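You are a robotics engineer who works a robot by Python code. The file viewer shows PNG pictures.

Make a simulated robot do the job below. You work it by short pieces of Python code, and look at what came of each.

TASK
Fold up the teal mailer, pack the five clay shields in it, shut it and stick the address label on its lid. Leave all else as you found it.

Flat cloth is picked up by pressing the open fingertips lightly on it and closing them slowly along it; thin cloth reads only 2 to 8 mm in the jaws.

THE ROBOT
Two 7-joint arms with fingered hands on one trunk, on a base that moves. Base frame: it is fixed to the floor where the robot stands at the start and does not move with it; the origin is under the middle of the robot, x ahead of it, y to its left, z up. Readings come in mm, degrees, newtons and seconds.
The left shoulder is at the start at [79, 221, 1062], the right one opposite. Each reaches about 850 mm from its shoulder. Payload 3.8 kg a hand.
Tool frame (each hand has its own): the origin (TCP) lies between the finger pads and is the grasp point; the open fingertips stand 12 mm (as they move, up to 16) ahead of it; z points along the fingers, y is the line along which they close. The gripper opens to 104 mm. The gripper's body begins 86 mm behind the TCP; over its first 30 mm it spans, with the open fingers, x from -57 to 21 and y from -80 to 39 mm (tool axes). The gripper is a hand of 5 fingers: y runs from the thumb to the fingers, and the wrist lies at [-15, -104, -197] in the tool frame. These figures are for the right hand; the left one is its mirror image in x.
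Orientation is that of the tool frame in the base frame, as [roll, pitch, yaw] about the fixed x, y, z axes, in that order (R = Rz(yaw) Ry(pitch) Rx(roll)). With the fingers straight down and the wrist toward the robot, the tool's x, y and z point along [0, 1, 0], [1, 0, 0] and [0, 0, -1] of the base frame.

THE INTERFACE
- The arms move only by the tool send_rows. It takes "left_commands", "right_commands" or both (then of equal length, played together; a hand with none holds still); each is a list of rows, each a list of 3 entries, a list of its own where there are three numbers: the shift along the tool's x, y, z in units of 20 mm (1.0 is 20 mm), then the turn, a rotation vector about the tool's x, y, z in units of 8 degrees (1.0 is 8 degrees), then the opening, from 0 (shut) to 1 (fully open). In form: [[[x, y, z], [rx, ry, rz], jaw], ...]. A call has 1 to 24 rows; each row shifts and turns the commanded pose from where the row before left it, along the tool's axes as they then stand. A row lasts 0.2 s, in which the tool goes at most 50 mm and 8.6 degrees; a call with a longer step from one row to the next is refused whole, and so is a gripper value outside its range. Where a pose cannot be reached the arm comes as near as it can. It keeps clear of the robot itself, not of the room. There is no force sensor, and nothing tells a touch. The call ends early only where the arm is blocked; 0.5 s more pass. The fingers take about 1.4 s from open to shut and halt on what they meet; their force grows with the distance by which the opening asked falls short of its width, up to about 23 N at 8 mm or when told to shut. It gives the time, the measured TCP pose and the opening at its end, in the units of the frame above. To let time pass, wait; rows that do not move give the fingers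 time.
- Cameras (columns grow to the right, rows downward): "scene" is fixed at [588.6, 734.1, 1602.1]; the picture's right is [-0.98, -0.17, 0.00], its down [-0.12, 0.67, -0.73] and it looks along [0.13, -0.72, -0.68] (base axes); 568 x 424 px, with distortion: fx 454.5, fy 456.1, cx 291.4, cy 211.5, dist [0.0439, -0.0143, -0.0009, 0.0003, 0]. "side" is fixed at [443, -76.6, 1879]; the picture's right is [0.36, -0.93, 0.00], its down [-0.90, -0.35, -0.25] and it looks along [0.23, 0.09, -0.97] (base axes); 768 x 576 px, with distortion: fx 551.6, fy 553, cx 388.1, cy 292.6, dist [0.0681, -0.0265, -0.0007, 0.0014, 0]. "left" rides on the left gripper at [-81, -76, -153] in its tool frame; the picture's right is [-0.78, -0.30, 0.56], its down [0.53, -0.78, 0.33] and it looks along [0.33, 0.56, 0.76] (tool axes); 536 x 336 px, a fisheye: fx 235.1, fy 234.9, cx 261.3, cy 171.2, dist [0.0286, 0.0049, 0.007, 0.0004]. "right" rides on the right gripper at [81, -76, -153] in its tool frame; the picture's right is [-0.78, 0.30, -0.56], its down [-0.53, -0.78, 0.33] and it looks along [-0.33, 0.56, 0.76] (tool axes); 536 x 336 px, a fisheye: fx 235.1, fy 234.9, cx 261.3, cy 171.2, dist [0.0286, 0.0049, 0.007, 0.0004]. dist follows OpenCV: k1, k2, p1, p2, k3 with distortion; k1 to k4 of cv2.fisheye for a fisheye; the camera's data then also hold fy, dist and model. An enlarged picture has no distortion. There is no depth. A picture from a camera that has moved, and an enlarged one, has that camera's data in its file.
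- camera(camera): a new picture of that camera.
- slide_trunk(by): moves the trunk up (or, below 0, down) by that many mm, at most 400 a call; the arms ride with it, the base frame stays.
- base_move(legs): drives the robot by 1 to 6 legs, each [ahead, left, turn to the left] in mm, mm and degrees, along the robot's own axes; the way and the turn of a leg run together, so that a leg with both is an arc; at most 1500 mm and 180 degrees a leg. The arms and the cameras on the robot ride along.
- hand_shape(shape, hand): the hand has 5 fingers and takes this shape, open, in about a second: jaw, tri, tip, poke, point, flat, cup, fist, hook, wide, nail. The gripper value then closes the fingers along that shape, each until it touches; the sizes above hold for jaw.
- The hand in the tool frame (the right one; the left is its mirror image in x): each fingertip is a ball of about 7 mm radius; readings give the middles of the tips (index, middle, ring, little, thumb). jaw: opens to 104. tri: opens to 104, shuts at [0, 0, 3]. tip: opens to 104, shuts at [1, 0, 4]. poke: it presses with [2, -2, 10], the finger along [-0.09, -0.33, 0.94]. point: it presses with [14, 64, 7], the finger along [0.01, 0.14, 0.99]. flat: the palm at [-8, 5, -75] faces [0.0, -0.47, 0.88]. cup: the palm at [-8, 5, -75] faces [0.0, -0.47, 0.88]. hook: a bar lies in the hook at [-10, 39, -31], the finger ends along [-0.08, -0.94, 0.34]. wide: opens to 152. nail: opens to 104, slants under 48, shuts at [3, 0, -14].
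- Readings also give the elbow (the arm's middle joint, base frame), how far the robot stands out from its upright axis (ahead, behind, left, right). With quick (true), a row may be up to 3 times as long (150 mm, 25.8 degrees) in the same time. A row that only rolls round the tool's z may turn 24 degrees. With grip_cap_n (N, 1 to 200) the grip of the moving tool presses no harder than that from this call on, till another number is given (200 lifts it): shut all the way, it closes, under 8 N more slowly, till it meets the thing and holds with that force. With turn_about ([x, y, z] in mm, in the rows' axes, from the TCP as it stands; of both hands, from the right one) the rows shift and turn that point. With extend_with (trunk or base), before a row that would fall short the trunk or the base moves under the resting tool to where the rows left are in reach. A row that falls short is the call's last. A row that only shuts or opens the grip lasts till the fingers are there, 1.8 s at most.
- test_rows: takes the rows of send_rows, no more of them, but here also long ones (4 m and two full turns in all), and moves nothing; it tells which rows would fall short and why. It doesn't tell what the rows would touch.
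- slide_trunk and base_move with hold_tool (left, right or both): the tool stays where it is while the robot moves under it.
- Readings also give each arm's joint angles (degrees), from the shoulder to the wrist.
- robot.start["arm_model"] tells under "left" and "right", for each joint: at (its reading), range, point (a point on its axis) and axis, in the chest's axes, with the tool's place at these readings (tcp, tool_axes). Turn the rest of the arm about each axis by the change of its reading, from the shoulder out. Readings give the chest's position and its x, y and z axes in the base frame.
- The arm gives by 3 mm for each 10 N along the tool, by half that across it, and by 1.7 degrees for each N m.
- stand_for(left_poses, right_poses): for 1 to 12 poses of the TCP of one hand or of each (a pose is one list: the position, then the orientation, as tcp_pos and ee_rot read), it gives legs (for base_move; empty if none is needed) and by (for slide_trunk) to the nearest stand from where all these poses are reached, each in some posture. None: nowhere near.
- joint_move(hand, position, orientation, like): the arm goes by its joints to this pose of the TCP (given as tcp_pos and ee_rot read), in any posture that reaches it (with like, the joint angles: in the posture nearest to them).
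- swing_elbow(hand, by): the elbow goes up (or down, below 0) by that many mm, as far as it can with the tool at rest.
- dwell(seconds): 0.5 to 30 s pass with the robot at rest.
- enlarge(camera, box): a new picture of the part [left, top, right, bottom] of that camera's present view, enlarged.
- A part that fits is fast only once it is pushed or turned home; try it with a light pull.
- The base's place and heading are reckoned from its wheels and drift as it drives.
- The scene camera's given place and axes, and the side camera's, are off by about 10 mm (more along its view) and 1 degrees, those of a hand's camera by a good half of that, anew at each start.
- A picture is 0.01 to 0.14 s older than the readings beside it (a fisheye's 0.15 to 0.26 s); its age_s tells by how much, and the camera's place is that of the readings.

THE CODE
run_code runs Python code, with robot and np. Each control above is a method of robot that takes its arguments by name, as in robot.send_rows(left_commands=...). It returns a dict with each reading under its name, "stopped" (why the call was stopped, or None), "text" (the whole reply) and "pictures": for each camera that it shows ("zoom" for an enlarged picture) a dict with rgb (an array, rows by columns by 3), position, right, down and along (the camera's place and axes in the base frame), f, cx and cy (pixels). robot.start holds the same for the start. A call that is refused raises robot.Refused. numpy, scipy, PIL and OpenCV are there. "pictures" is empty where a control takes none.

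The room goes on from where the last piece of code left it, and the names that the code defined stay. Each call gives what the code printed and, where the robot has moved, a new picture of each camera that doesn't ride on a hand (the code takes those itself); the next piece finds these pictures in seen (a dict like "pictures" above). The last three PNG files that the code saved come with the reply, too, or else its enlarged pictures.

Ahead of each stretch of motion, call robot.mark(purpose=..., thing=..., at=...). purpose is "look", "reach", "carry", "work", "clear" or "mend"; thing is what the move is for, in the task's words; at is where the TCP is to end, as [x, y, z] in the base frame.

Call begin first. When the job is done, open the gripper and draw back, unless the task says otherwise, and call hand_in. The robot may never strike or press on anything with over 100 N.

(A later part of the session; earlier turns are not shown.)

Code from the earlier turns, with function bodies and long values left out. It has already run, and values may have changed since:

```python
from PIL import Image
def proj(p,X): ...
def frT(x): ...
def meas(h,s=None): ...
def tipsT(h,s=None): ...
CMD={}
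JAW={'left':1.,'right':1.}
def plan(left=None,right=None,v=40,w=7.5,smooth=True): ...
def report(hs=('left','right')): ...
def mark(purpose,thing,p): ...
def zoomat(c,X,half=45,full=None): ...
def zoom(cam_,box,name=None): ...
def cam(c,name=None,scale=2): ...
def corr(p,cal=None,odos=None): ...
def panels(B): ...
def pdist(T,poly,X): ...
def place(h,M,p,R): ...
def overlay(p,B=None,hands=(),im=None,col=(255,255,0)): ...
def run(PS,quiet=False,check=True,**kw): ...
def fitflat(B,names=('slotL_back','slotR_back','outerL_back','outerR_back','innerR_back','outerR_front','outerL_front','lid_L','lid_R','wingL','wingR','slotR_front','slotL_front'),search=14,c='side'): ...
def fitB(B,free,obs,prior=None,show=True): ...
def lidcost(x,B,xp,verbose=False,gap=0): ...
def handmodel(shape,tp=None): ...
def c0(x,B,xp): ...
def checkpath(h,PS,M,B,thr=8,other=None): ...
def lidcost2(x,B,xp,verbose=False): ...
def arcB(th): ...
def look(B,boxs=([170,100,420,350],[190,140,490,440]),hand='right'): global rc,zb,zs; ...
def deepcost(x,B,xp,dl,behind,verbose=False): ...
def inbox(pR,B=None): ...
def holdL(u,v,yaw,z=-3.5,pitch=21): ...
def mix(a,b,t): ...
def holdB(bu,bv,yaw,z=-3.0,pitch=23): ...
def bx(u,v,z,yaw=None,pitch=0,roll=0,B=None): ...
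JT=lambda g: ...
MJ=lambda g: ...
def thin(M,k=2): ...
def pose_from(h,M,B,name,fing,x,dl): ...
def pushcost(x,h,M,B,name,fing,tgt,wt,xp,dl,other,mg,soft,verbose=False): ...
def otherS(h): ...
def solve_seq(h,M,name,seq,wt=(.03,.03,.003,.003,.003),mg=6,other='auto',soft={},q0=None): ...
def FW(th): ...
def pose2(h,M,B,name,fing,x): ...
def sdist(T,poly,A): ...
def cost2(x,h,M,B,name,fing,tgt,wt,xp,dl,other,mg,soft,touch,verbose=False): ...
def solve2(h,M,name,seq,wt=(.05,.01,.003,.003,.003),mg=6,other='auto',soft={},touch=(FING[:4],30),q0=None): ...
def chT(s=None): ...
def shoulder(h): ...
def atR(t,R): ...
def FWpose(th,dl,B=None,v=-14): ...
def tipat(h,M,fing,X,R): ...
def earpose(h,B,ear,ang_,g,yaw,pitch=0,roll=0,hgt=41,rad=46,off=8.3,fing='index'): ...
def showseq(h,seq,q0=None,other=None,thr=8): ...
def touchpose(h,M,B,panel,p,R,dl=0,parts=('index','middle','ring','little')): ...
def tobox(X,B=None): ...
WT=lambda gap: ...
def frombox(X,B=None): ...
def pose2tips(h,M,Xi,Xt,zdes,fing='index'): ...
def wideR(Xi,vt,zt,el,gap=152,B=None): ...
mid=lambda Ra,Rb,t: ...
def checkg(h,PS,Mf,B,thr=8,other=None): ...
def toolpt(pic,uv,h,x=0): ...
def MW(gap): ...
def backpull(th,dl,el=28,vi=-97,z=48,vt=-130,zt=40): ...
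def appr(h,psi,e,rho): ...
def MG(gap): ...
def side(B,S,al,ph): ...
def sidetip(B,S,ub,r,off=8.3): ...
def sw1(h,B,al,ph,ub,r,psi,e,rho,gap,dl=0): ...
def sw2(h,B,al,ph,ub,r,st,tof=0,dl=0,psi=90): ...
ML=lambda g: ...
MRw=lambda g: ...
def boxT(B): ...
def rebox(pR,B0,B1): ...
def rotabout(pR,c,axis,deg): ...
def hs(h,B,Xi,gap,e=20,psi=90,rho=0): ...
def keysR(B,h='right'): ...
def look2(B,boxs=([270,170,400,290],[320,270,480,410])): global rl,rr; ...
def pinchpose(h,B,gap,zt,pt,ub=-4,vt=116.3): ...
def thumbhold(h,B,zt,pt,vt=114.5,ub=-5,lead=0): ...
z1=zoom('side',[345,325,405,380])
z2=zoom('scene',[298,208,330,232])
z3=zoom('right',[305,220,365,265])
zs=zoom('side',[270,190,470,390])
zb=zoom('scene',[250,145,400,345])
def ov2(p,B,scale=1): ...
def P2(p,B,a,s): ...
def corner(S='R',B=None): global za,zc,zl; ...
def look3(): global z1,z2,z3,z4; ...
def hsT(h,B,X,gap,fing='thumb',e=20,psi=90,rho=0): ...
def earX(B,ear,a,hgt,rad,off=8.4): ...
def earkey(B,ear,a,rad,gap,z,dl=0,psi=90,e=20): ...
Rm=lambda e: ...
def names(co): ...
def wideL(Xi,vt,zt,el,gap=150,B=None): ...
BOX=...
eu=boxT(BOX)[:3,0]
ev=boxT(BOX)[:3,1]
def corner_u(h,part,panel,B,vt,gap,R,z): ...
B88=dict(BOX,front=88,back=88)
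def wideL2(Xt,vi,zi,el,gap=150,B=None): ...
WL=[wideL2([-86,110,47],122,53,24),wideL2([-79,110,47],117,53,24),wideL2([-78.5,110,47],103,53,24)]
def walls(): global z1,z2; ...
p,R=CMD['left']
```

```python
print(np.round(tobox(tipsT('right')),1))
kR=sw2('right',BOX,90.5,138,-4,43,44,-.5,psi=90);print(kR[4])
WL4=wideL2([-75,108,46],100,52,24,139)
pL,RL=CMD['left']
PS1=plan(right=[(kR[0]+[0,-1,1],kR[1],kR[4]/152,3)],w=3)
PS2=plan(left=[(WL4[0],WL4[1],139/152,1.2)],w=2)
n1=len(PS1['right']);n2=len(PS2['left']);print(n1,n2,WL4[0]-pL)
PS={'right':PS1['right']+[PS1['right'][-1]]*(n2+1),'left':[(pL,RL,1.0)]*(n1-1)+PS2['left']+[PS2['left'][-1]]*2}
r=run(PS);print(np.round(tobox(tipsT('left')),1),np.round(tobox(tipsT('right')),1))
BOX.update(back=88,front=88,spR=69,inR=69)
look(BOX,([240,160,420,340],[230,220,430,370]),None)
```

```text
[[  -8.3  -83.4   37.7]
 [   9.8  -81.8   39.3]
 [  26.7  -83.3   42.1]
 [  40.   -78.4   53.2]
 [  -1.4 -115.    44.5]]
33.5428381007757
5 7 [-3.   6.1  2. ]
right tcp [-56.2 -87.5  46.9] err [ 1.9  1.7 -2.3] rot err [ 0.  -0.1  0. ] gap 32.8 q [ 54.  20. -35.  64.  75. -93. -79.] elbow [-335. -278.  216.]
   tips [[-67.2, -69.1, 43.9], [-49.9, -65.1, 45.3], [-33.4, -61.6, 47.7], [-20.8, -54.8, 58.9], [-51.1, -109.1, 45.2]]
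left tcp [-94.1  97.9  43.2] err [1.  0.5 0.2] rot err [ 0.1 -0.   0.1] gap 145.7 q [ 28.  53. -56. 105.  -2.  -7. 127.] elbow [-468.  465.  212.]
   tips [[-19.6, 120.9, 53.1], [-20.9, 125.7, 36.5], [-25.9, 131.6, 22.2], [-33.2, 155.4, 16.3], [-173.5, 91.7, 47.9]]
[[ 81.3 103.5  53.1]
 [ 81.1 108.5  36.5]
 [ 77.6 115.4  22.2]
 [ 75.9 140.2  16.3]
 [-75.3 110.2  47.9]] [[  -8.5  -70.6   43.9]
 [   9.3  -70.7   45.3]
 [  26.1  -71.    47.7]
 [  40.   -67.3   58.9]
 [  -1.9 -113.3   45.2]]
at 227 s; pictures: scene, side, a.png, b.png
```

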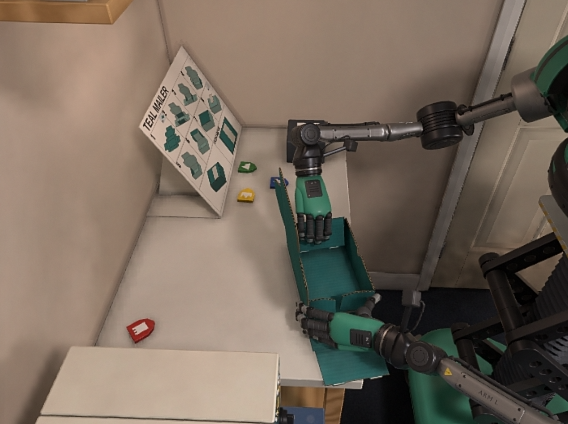

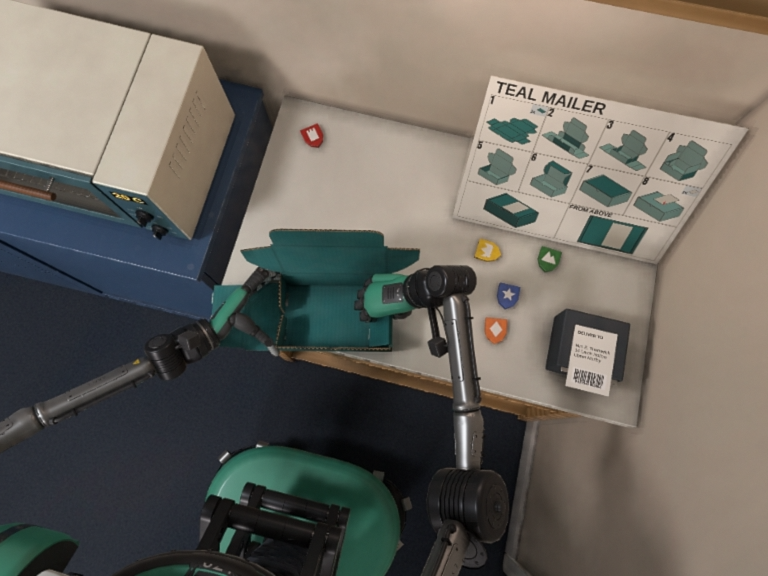

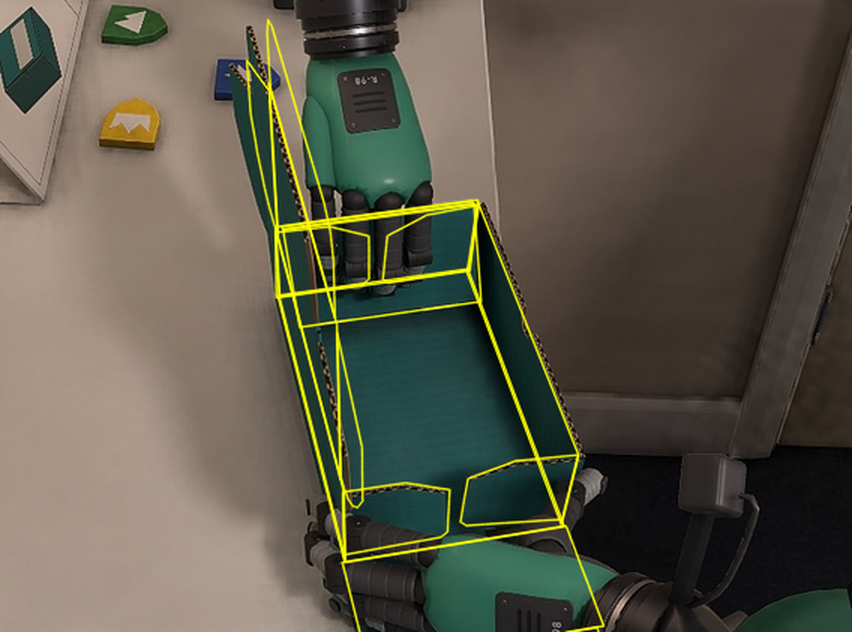

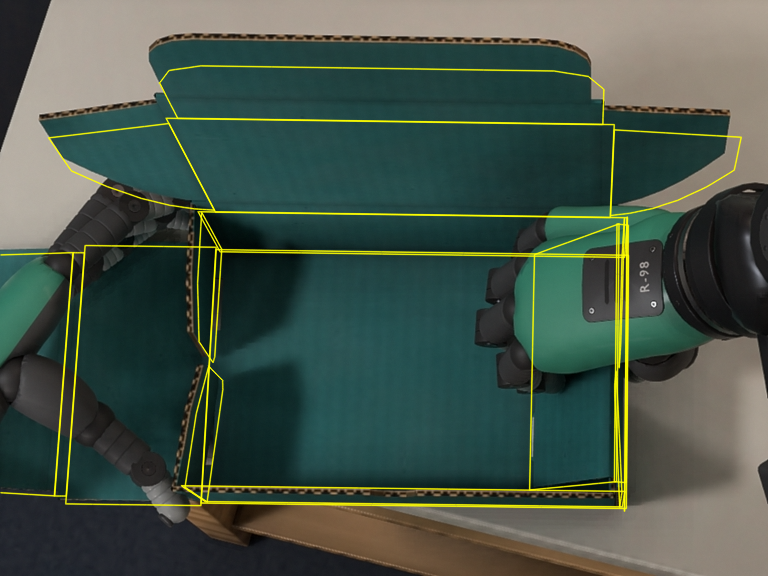

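```python
BOX=fitB(dict(BOX,front=86,back=85,v=5),['u','v','yaw','front','back'],[(zs,'outL',68,176.5,77,246),(zs,'outL',-68,176.5,58,503),(zs,'front',-133.2,106,175,490),(zs,'back',133.5,106,192,208),(zs,'front',-133.2,-106,615,496),(zs,'wingL',257,97.5,157,102),(zs,'wingR',257,-97.5,603,108),(zb,'front',-133.2,106,584/1.5,456/1.5),(zb,'front',-133.2,-106,484/1.5,205/1.5),(zs,'base',-66.7,-108,618,508)])
print(np.round(tobox(tipsT('left')),1),np.round(tobox(tipsT('right')),1))
Image.fromarray(overlay(zs,BOX)).save('a.png')
```

```text
{'u': -76.1, 'v': 5.4, 'yaw': 13.3, 'front': 86.6, 'back': 85.3} res [ 0.1 -0.1 -0.1  0.6 -1.3  0.4 -1.1 -2.1  0.6  0.   1.7  0.2  0.7  0.2  0.4  1.7 -1.1 -0.2  0.1  0.1]
[[ 81.5  99.5  53.1]
 [ 81.3 104.4  36.5]
 [ 77.8 111.3  22.2]
 [ 76.2 136.1  16.3]
 [-75.  106.3  47.9]] [[  -8.4  -74.5   43.9]
 [   9.4  -74.7   45.3]
 [  26.2  -75.1   47.7]
 [  40.1  -71.3   58.9]
 [  -1.9 -117.2   45.2]]
at 227 s; pictures: a.png
```

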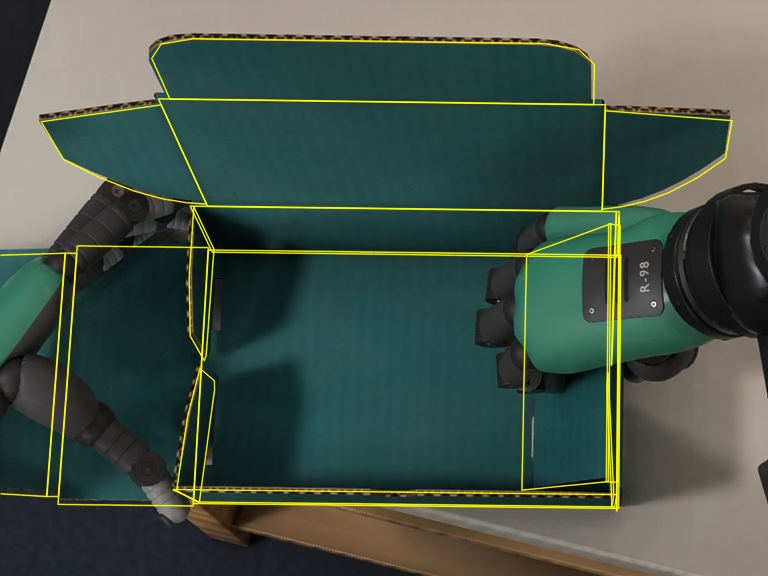

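```python
pL,RL=CMD['left']
ks=[pinchpose('right',BOX,26,44,-3,-2,116.5)+(22/152,1.5),pinchpose('right',BOX,17,43,-8,-2,116.5)+(10/152,1.2),pinchpose('right',BOX,9,42,-12,-2,116.5)+(0,1.2)]
ks=[(k[0]+[-1,-1,1.5],)+k[1:] for k in ks]
PSr=plan(right=ks,w=2)['right'];n=len(PSr);print(n)
PS={'right':[CMD['right']+(JAW['right'],)]*2+PSr,'left':[(pL,RL,135.5/152)]*(n+2)}
mark('work','right side wall of the teal mailer',ks[-1][0])
r=run(PS);print(np.round(tobox(tipsT('left')),1),np.round(tobox(tipsT('right')),1))
BOX.update(spR=88,inR=88)
def look4():
    global z1,z2,z3
    z1=zoom('side',[250,215,430,365]);z2=zoom('scene',[280,200,370,268]);z3=zoom('right',[165,140,345,280]);z4=zoomat('left',frT(frombox([0,-100,35])),50)
    Image.fromarray(overlay(z1,BOX)).save('a.png');Image.fromarray(z2['rgb']).resize((852,632),Image.LANCZOS).save('b.png')
    Image.fromarray(np.vstack([z3['rgb'],z4['rgb']])).resize((804,1008),Image.LANCZOS).save('c.png')
look4()
```

```text
10
right tcp [-54.7 -94.8  42.6] err [ 0.6  2.2 -1.2] rot err [ 0.5 -0.2  0.3] gap 11.4 q [ 56.  20. -41.  68.  67. -93. -74.] elbow [-330. -277.  223.]
   tips [[-62.1, -86.6, 37.8], [-45.9, -83.5, 38.6], [-29.6, -78.4, 40.8], [-16.7, -72.5, 52.2], [-52.6, -103.7, 43.3]]
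left tcp [-95.7  98.9  44.5] err [-0.6  1.5  1.5] rot err [ 0.2 -0.  -0.2] gap 144.9 q [ 28.  54. -57. 105.  -2.  -7. 127.] elbow [-470.  466.  214.]
   tips [[-20.5, 120.0, 54.3], [-22.3, 126.3, 37.9], [-27.3, 132.3, 23.6], [-34.4, 156.1, 17.8], [-176.5, 94.1, 49.2]]
[[ 80.5  98.8  54.3]
 [ 80.1 105.4  37.9]
 [ 76.6 112.3  23.6]
 [ 75.2 137.1  17.8]
 [-77.3 109.3  49.2]] [[  -7.4  -92.8   37.8]
 [   9.1  -93.5   38.6]
 [  26.   -92.3   40.8]
 [  40.   -89.5   52.2]
 [  -2.1 -111.6   43.3]]
at 230 s; pictures: scene, side, a.png, b.png, c.png
```

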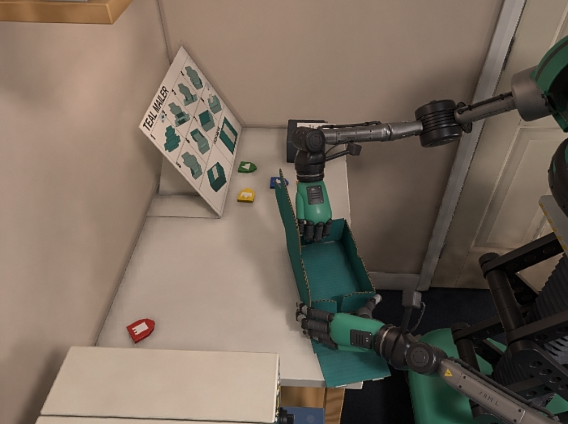

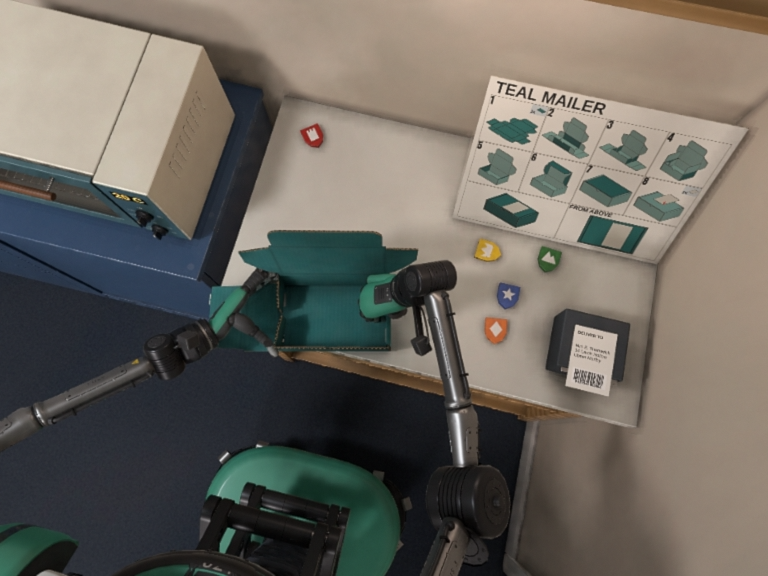

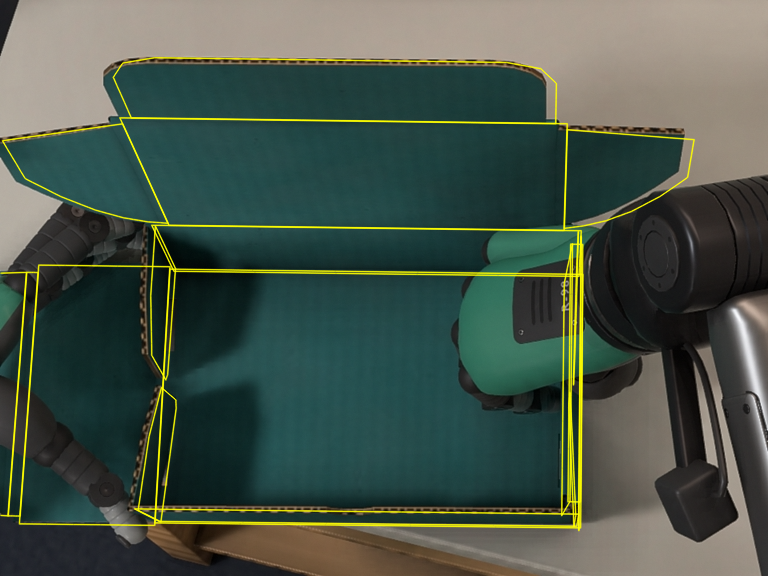

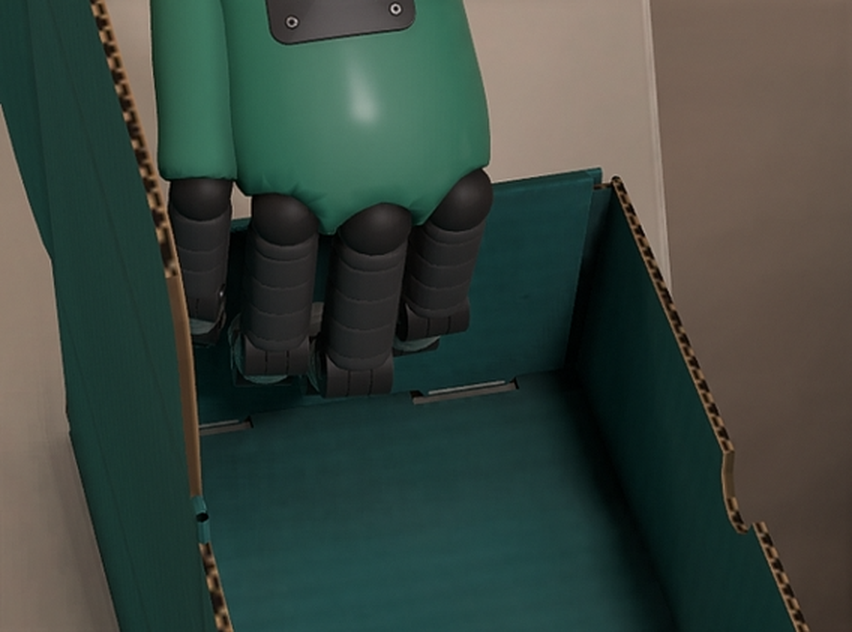

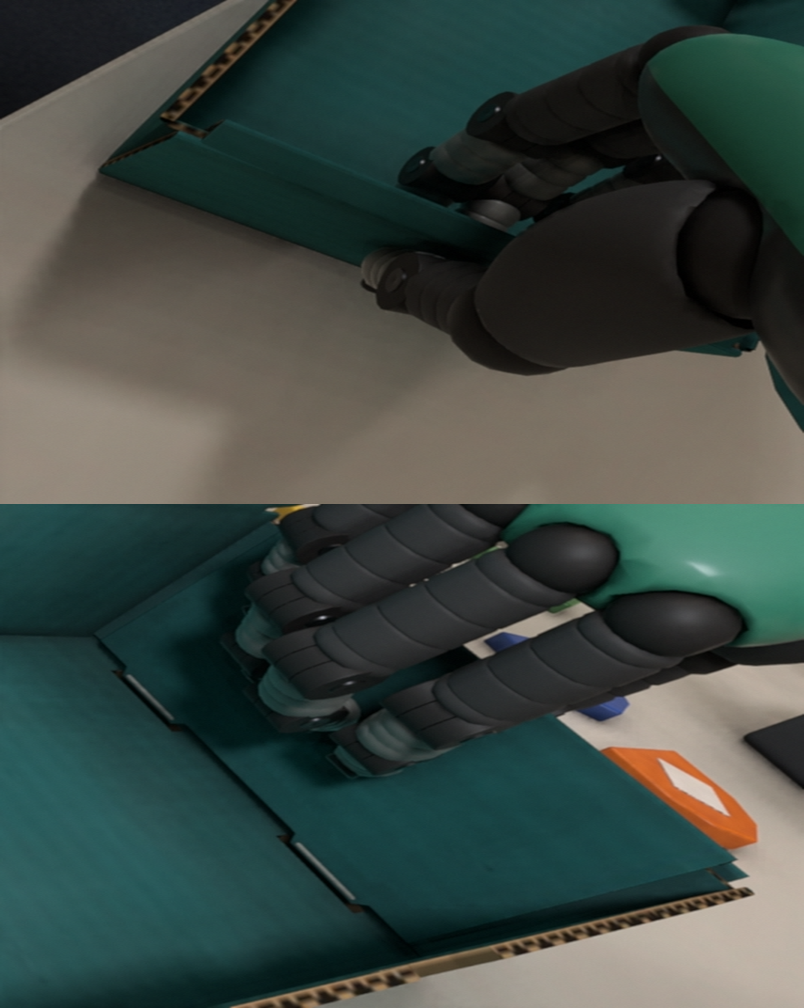

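```python
pm,Rmm=meas('right');th=tipsT('right')[4];eu=boxT(BOX)[:3,0];ev=boxT(BOX)[:3,1]
k=rotabout(CMD['right'],th,eu,-7);print(k[0]-CMD['right'][0],(k[1]@np.array([0,1,0]))[2])
k=(k[0]+[0,0,-5],k[1])
r=run(plan(right=[(k[0],k[1],0,1.5)],w=2));print(np.round(tobox(tipsT('right')),1));print([l for l in r['text'].split('\n') if not any(l.startswith(x) for x in('t:','left_','right_'))])
look4()
```

```text
[-0.   0.  -0.9] -0.3255681544571566
right tcp [-54.6 -93.4  42.7] err [0.7 3.6 4.8] rot err [ 0.7 -0.   0.2] gap 12.1 q [ 57.  19. -44.  69.  63. -94. -71.] elbow [-327. -273.  225.]
   tips [[-62.1, -87.0, 38.0], [-45.4, -81.6, 39.3], [-29.5, -78.5, 39.8], [-16.8, -70.2, 50.6], [-52.6, -104.4, 44.6]]
[[  -7.5  -93.2   38. ]
 [  10.   -91.8   39.3]
 [  26.2  -92.4   39.8]
 [  40.4  -87.2   50.6]
 [  -2.3 -112.3   44.6]]
["right joints allow a turn about the tool's z of: [190.0, -50.0]", 'trunk travel left (down, up): [-261.0, 195.0]', 'robot x, y, heading: [107.0, 41.1, 7.2]', 'stands out: [617.0, 374.0, 519.0, 377.0]', 'chest position: [102.5, 39.1, 1190.4]', 'chest axes: [[0.9871, 0.1251, -0.0997], [-0.1258, 0.9921, -0.0006], [0.0989, 0.0131, 0.995]]']
at 231 s; pictures: scene, side, a.png, b.png, c.png
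```

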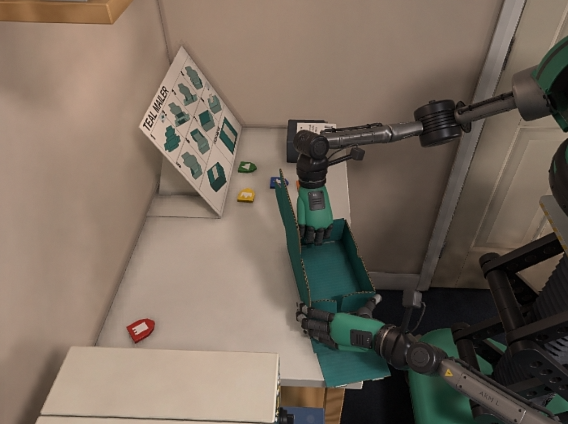

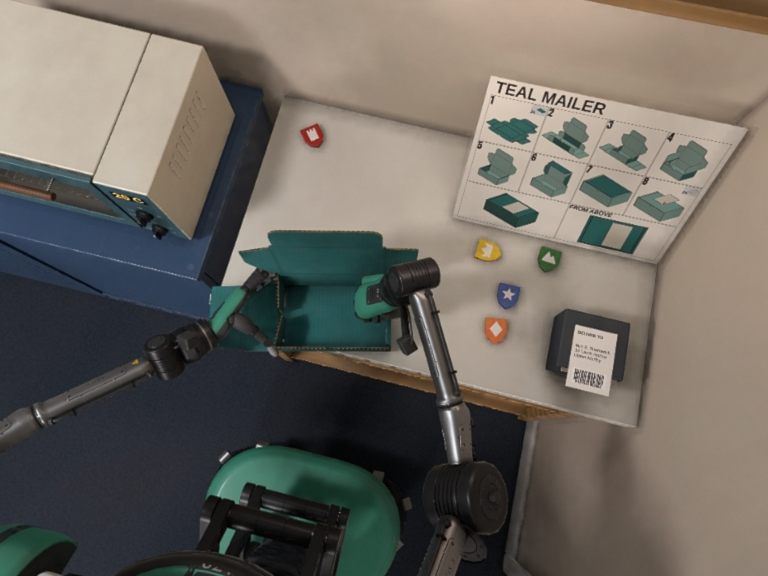

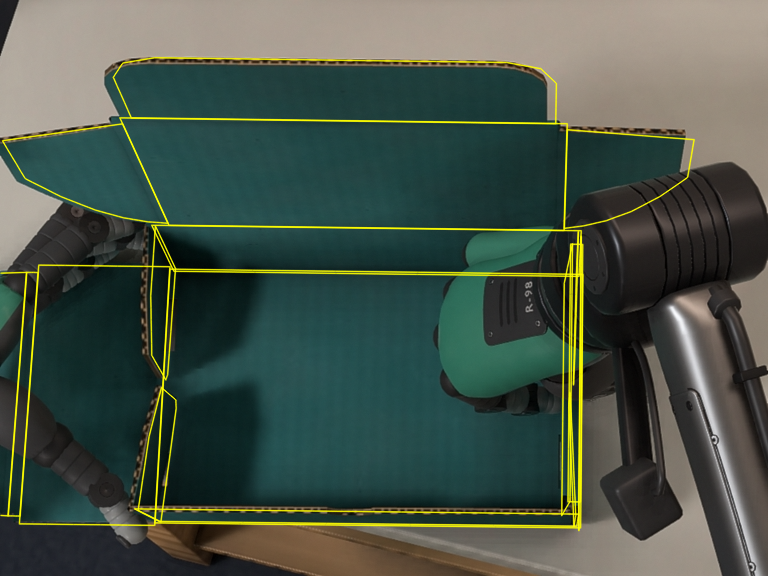

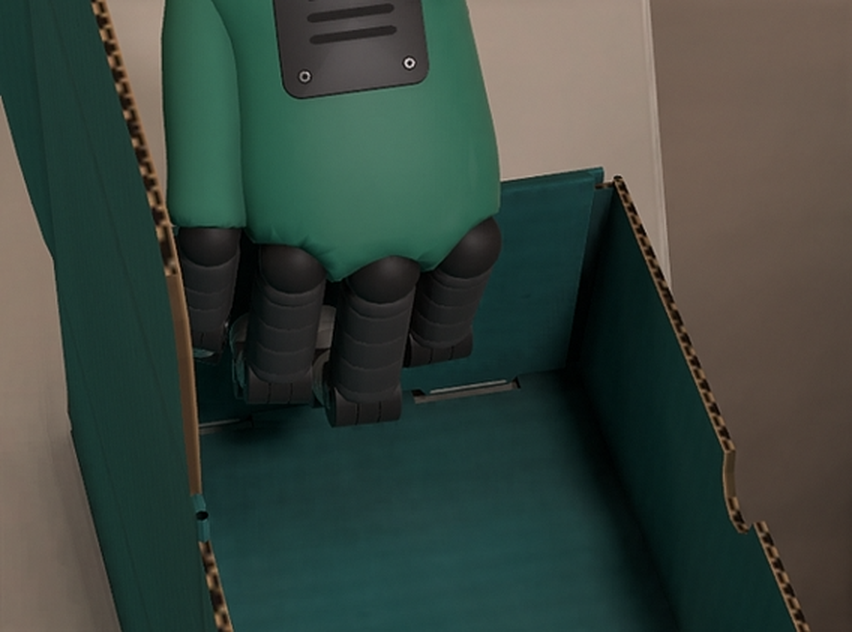

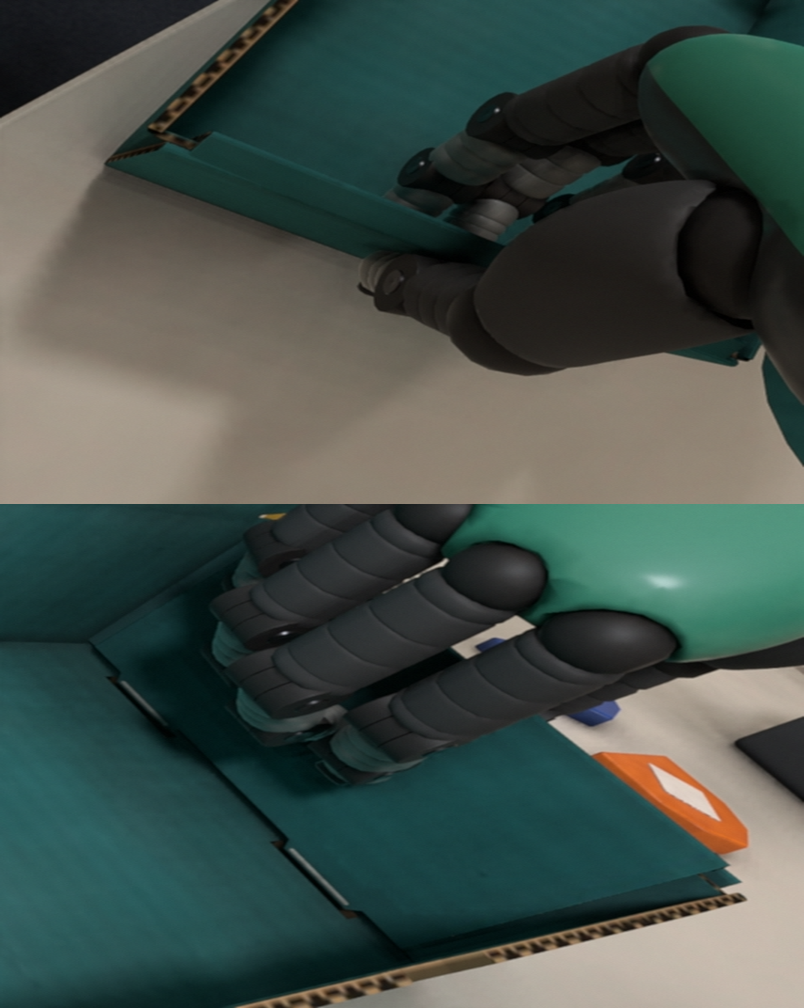

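```python
BOX['v']+=3.5;BOX['u']-=.8
X=frT(frombox([-35,-102,2]));t1=zoomat('scene',X,14);t2=zoomat('left',X,14)
X=frT(frombox([-64,-105,66]));t3=zoomat('right',X,22)
Image.fromarray(t1['rgb']).resize((1136,848),Image.LANCZOS).save('a.png');Image.fromarray(t2['rgb']).resize((1072,672),Image.LANCZOS).save('b.png');Image.fromarray(t3['rgb']).resize((1072,672),Image.LANCZOS).save('c.png')
for p_ in(t1,t2):
    b=proj(corr(p_),frT(frombox([-35,-102,2])))[0]*2
    print([np.round(proj(corr(p_),frT(frombox(np.array([-35,-102,2])+d)))[0]*2-b,1) for d in np.eye(3)])
for sp in(55,65,75,90):
    B=dict(BOX,spR=sp,inR=180-sp);print(sp,np.round(P2(t3,B,('spR',-64,-182.5,-1),2)-P2(t3,B,('spR',-64,-176.5,-1),2)))
```

```text
[array([-12.2,   1.7]), array([3.1, 9. ]), array([ 0.7, -8.6])]
[array([ -7.8, -12.6]), array([-7.2,  1.7]), array([10.4, -5.8])]
55 [  92. -122.]
65 [  94. -131.]
75 [  93. -135.]
90 [  86. -135.]
at 231 s; pictures: a.png, b.png, c.png
```

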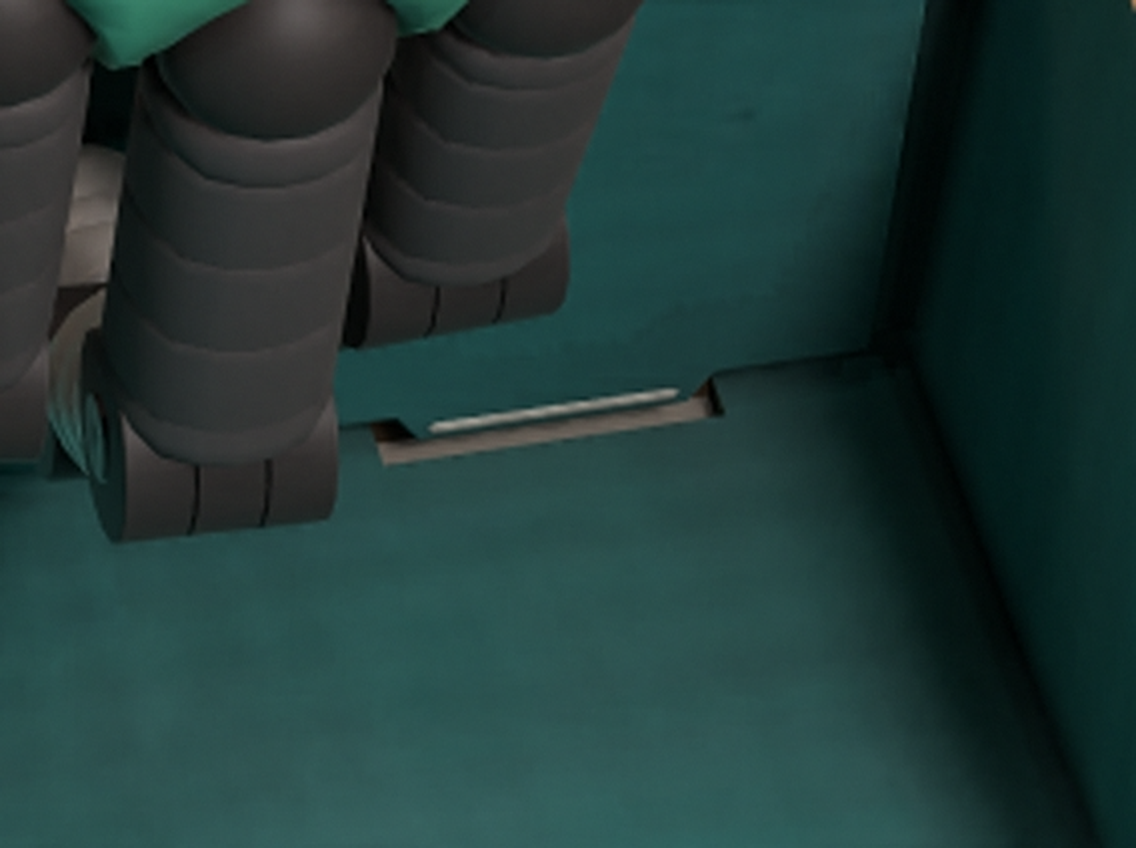

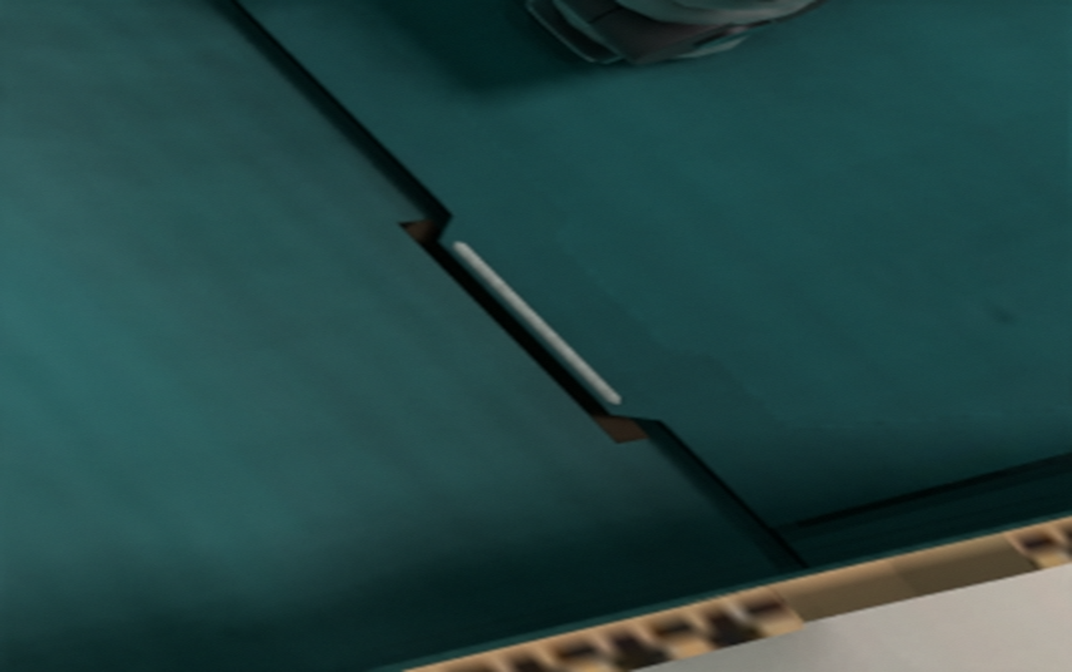

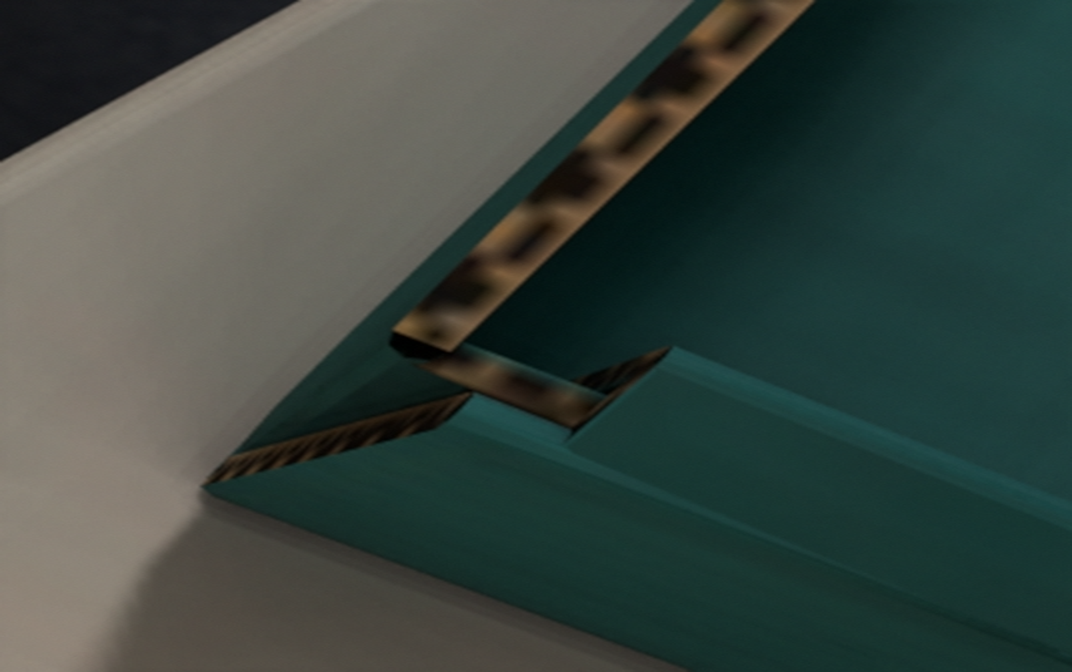

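```python
pL,RL=CMD['left']
k=pinchpose('right',BOX,21,43.5,-10,-2,116.5);k=(k[0]+[-1,-1,1.5],k[1])
PSr=plan(right=[(k[0],k[1],21/152,2.5)],w=3)['right'];n=len(PSr);print(n)
PS={'right':PSr+[PSr[-1]]*3,'left':[(pL,RL,130/152)]*(n+3)}
r=run(PS);print(np.round(tobox(tipsT('left')),1),np.round(tobox(tipsT('right')),1))
look4()
```

```text
6
right tcp [-56.5 -88.6  42. ] err [ 1.  -0.9 -2.5] rot err [ 0.2 -0.3  0.3] gap 20.8 q [ 55.  19. -40.  67.  68. -93. -75.] elbow [-331. -276.  217.]
   tips [[-65.4, -76.1, 36.4], [-49.4, -71.3, 36.7], [-33.7, -69.1, 39.7], [-18.4, -62.0, 52.1], [-51.2, -106.3, 42.7]]
left tcp [-95.1  99.   44.9] err [-0.1  1.6  1.9] rot err [ 0.1  0.1 -0.2] gap 144.8 q [ 28.  54. -56. 105.  -2.  -7. 127.] elbow [-469.  466.  213.]
   tips [[-20.6, 119.6, 54.2], [-21.9, 126.5, 38.1], [-26.9, 132.4, 23.8], [-34.8, 156.0, 17.6], [-174.2, 94.0, 48.8]]
[[ 80.2  94.8  54.2]
 [ 80.6 101.8  38.1]
 [ 77.1 108.7  23.8]
 [ 74.8 133.5  17.6]
 [-75.1 105.1  48.8]] [[  -8.3  -85.4   36.4]
 [   8.4  -84.4   36.7]
 [  24.2  -85.8   39.7]
 [  40.7  -82.5   52.1]
 [  -1.3 -118.1   42.7]]
at 233 s; pictures: scene, side, a.png, b.png, c.png
```

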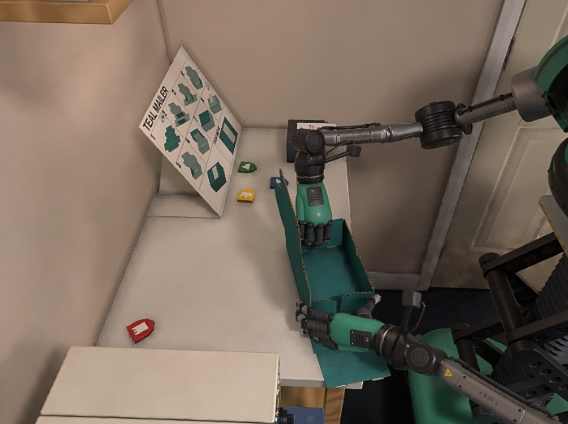

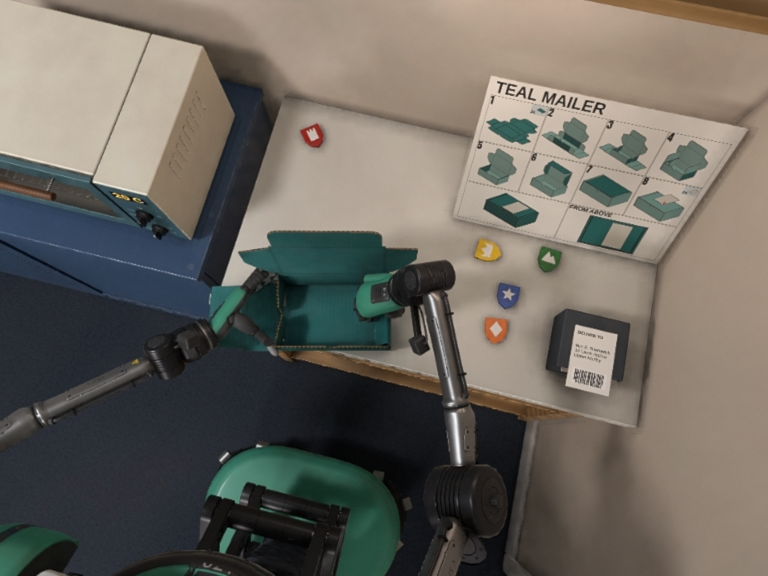

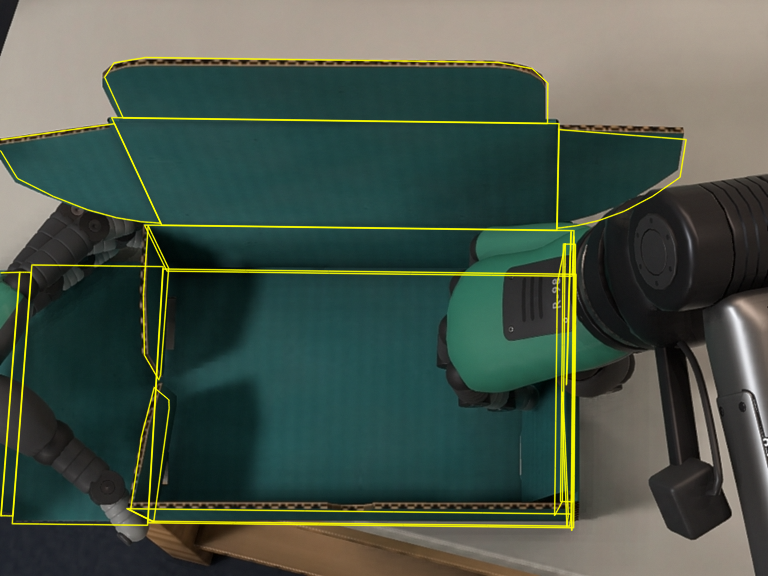

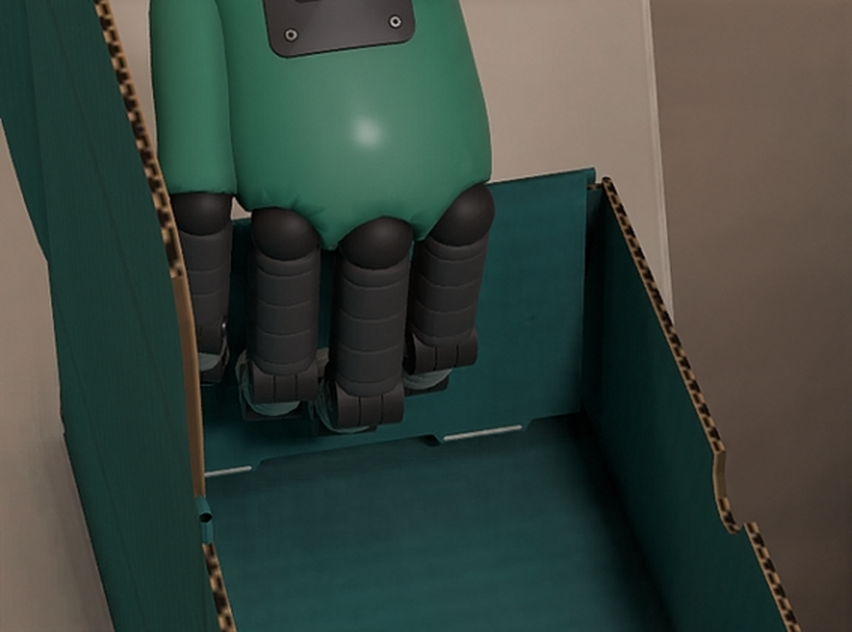

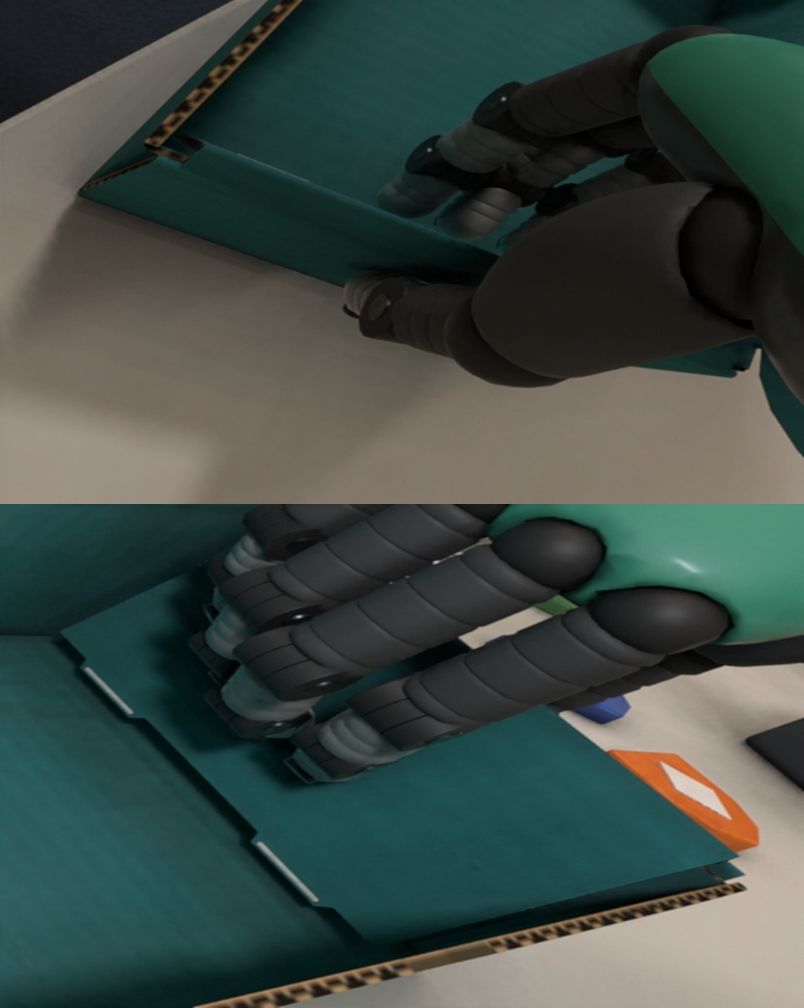

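```python
import inspect
print(BOX)
report(['left','right'])
p=cam('scene'); q=cam('side')
from PIL import Image
Image.fromarray(p['rgb']).resize((1136,848)).save('a.png'); Image.fromarray(q['rgb']).resize((1152,864)).save('b.png')
```

```text
{'u': -76.94557834942273, 'v': 8.927816444570698, 'yaw': 13.252613260381622, 'tilt': 0, 'front': 86.6373654331043, 'back': 85.29630436116518, 'lid': 0, 'tuck': 0, 'wingL': 0, 'wingR': -5, 'efL': 95, 'efR': 93, 'ebL': 90, 'ebR': 91, 'outL': 0, 'outR': 91, 'spL': 0, 'spR': 88, 'inL': 0, 'inR': 88}
left tcp [-95.1  99.   44.9] err [-0.1  1.6  1.9] rot err [ 0.1  0.1 -0.2] gap 144.8 q [ 28.  54. -56. 105.  -2.  -7. 127.] elbow [-469.  466.  213.]
   tips [[-20.6, 119.6, 54.2], [-21.9, 126.5, 38.1], [-26.9, 132.4, 23.8], [-34.8, 156.0, 17.6], [-174.2, 94.0, 48.8]]
right tcp [-56.5 -88.6  42. ] err [ 1.  -0.9 -2.5] rot err [ 0.2 -0.3  0.3] gap 20.8 q [ 55.  19. -40.  67.  68. -93. -75.] elbow [-331. -276.  217.]
   tips [[-65.4, -76.1, 36.4], [-49.4, -71.3, 36.7], [-33.7, -69.1, 39.7], [-18.4, -62.0, 52.1], [-51.2, -106.3, 42.7]]
at 233 s; pictures: a.png, b.png
```

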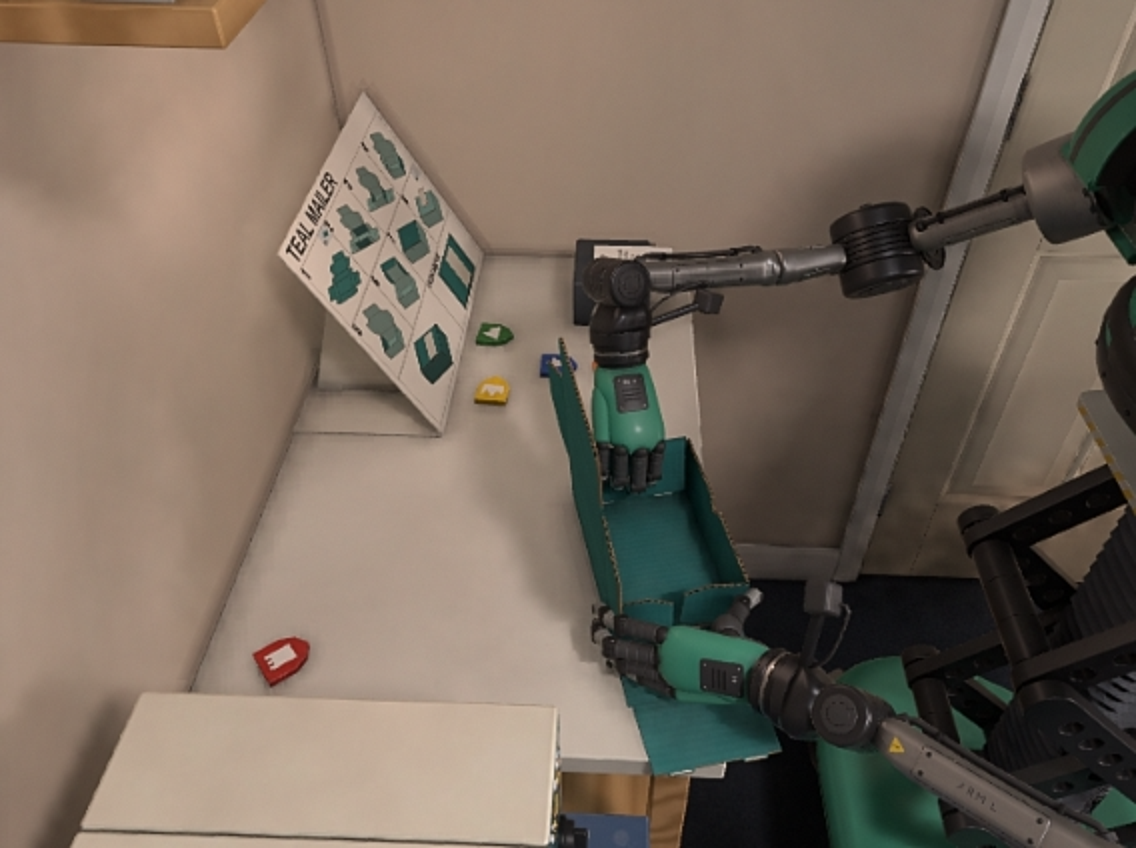

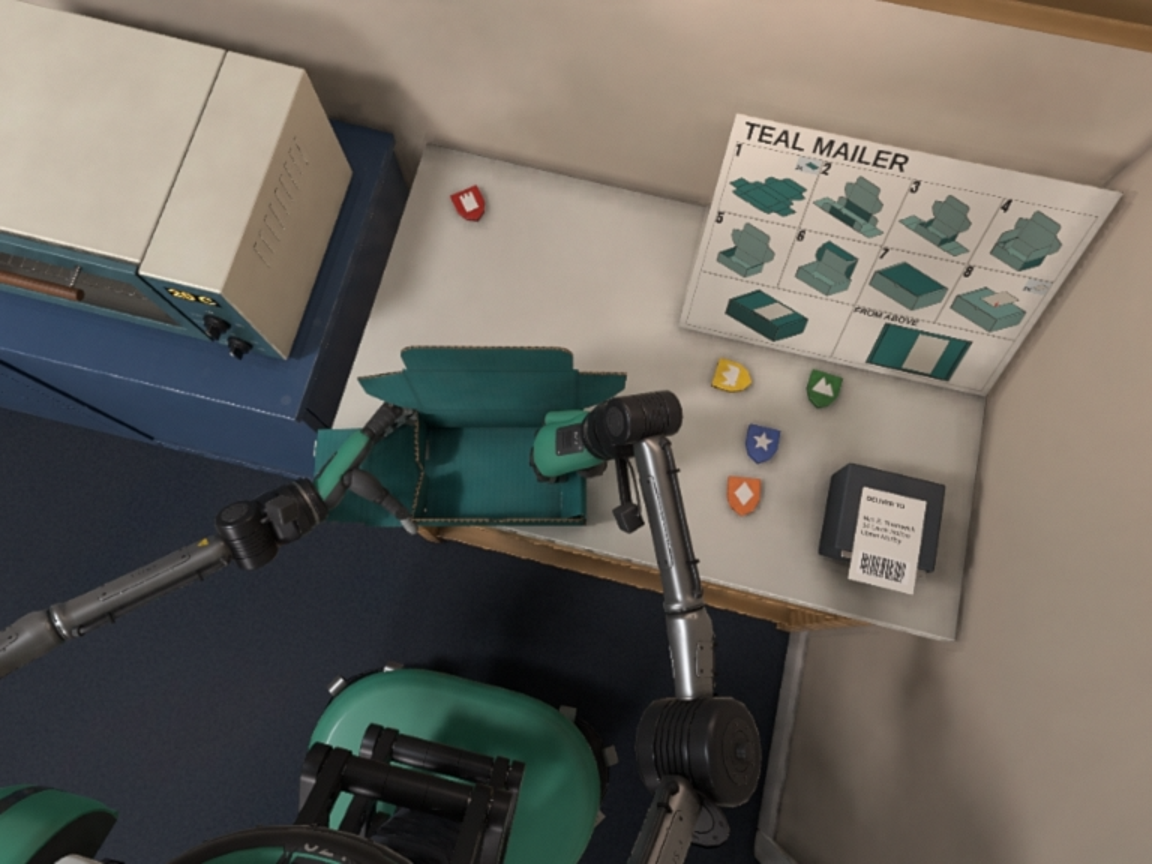

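```python
look4()
```

```text
at 233 s; pictures: a.png, b.png, c.png
```

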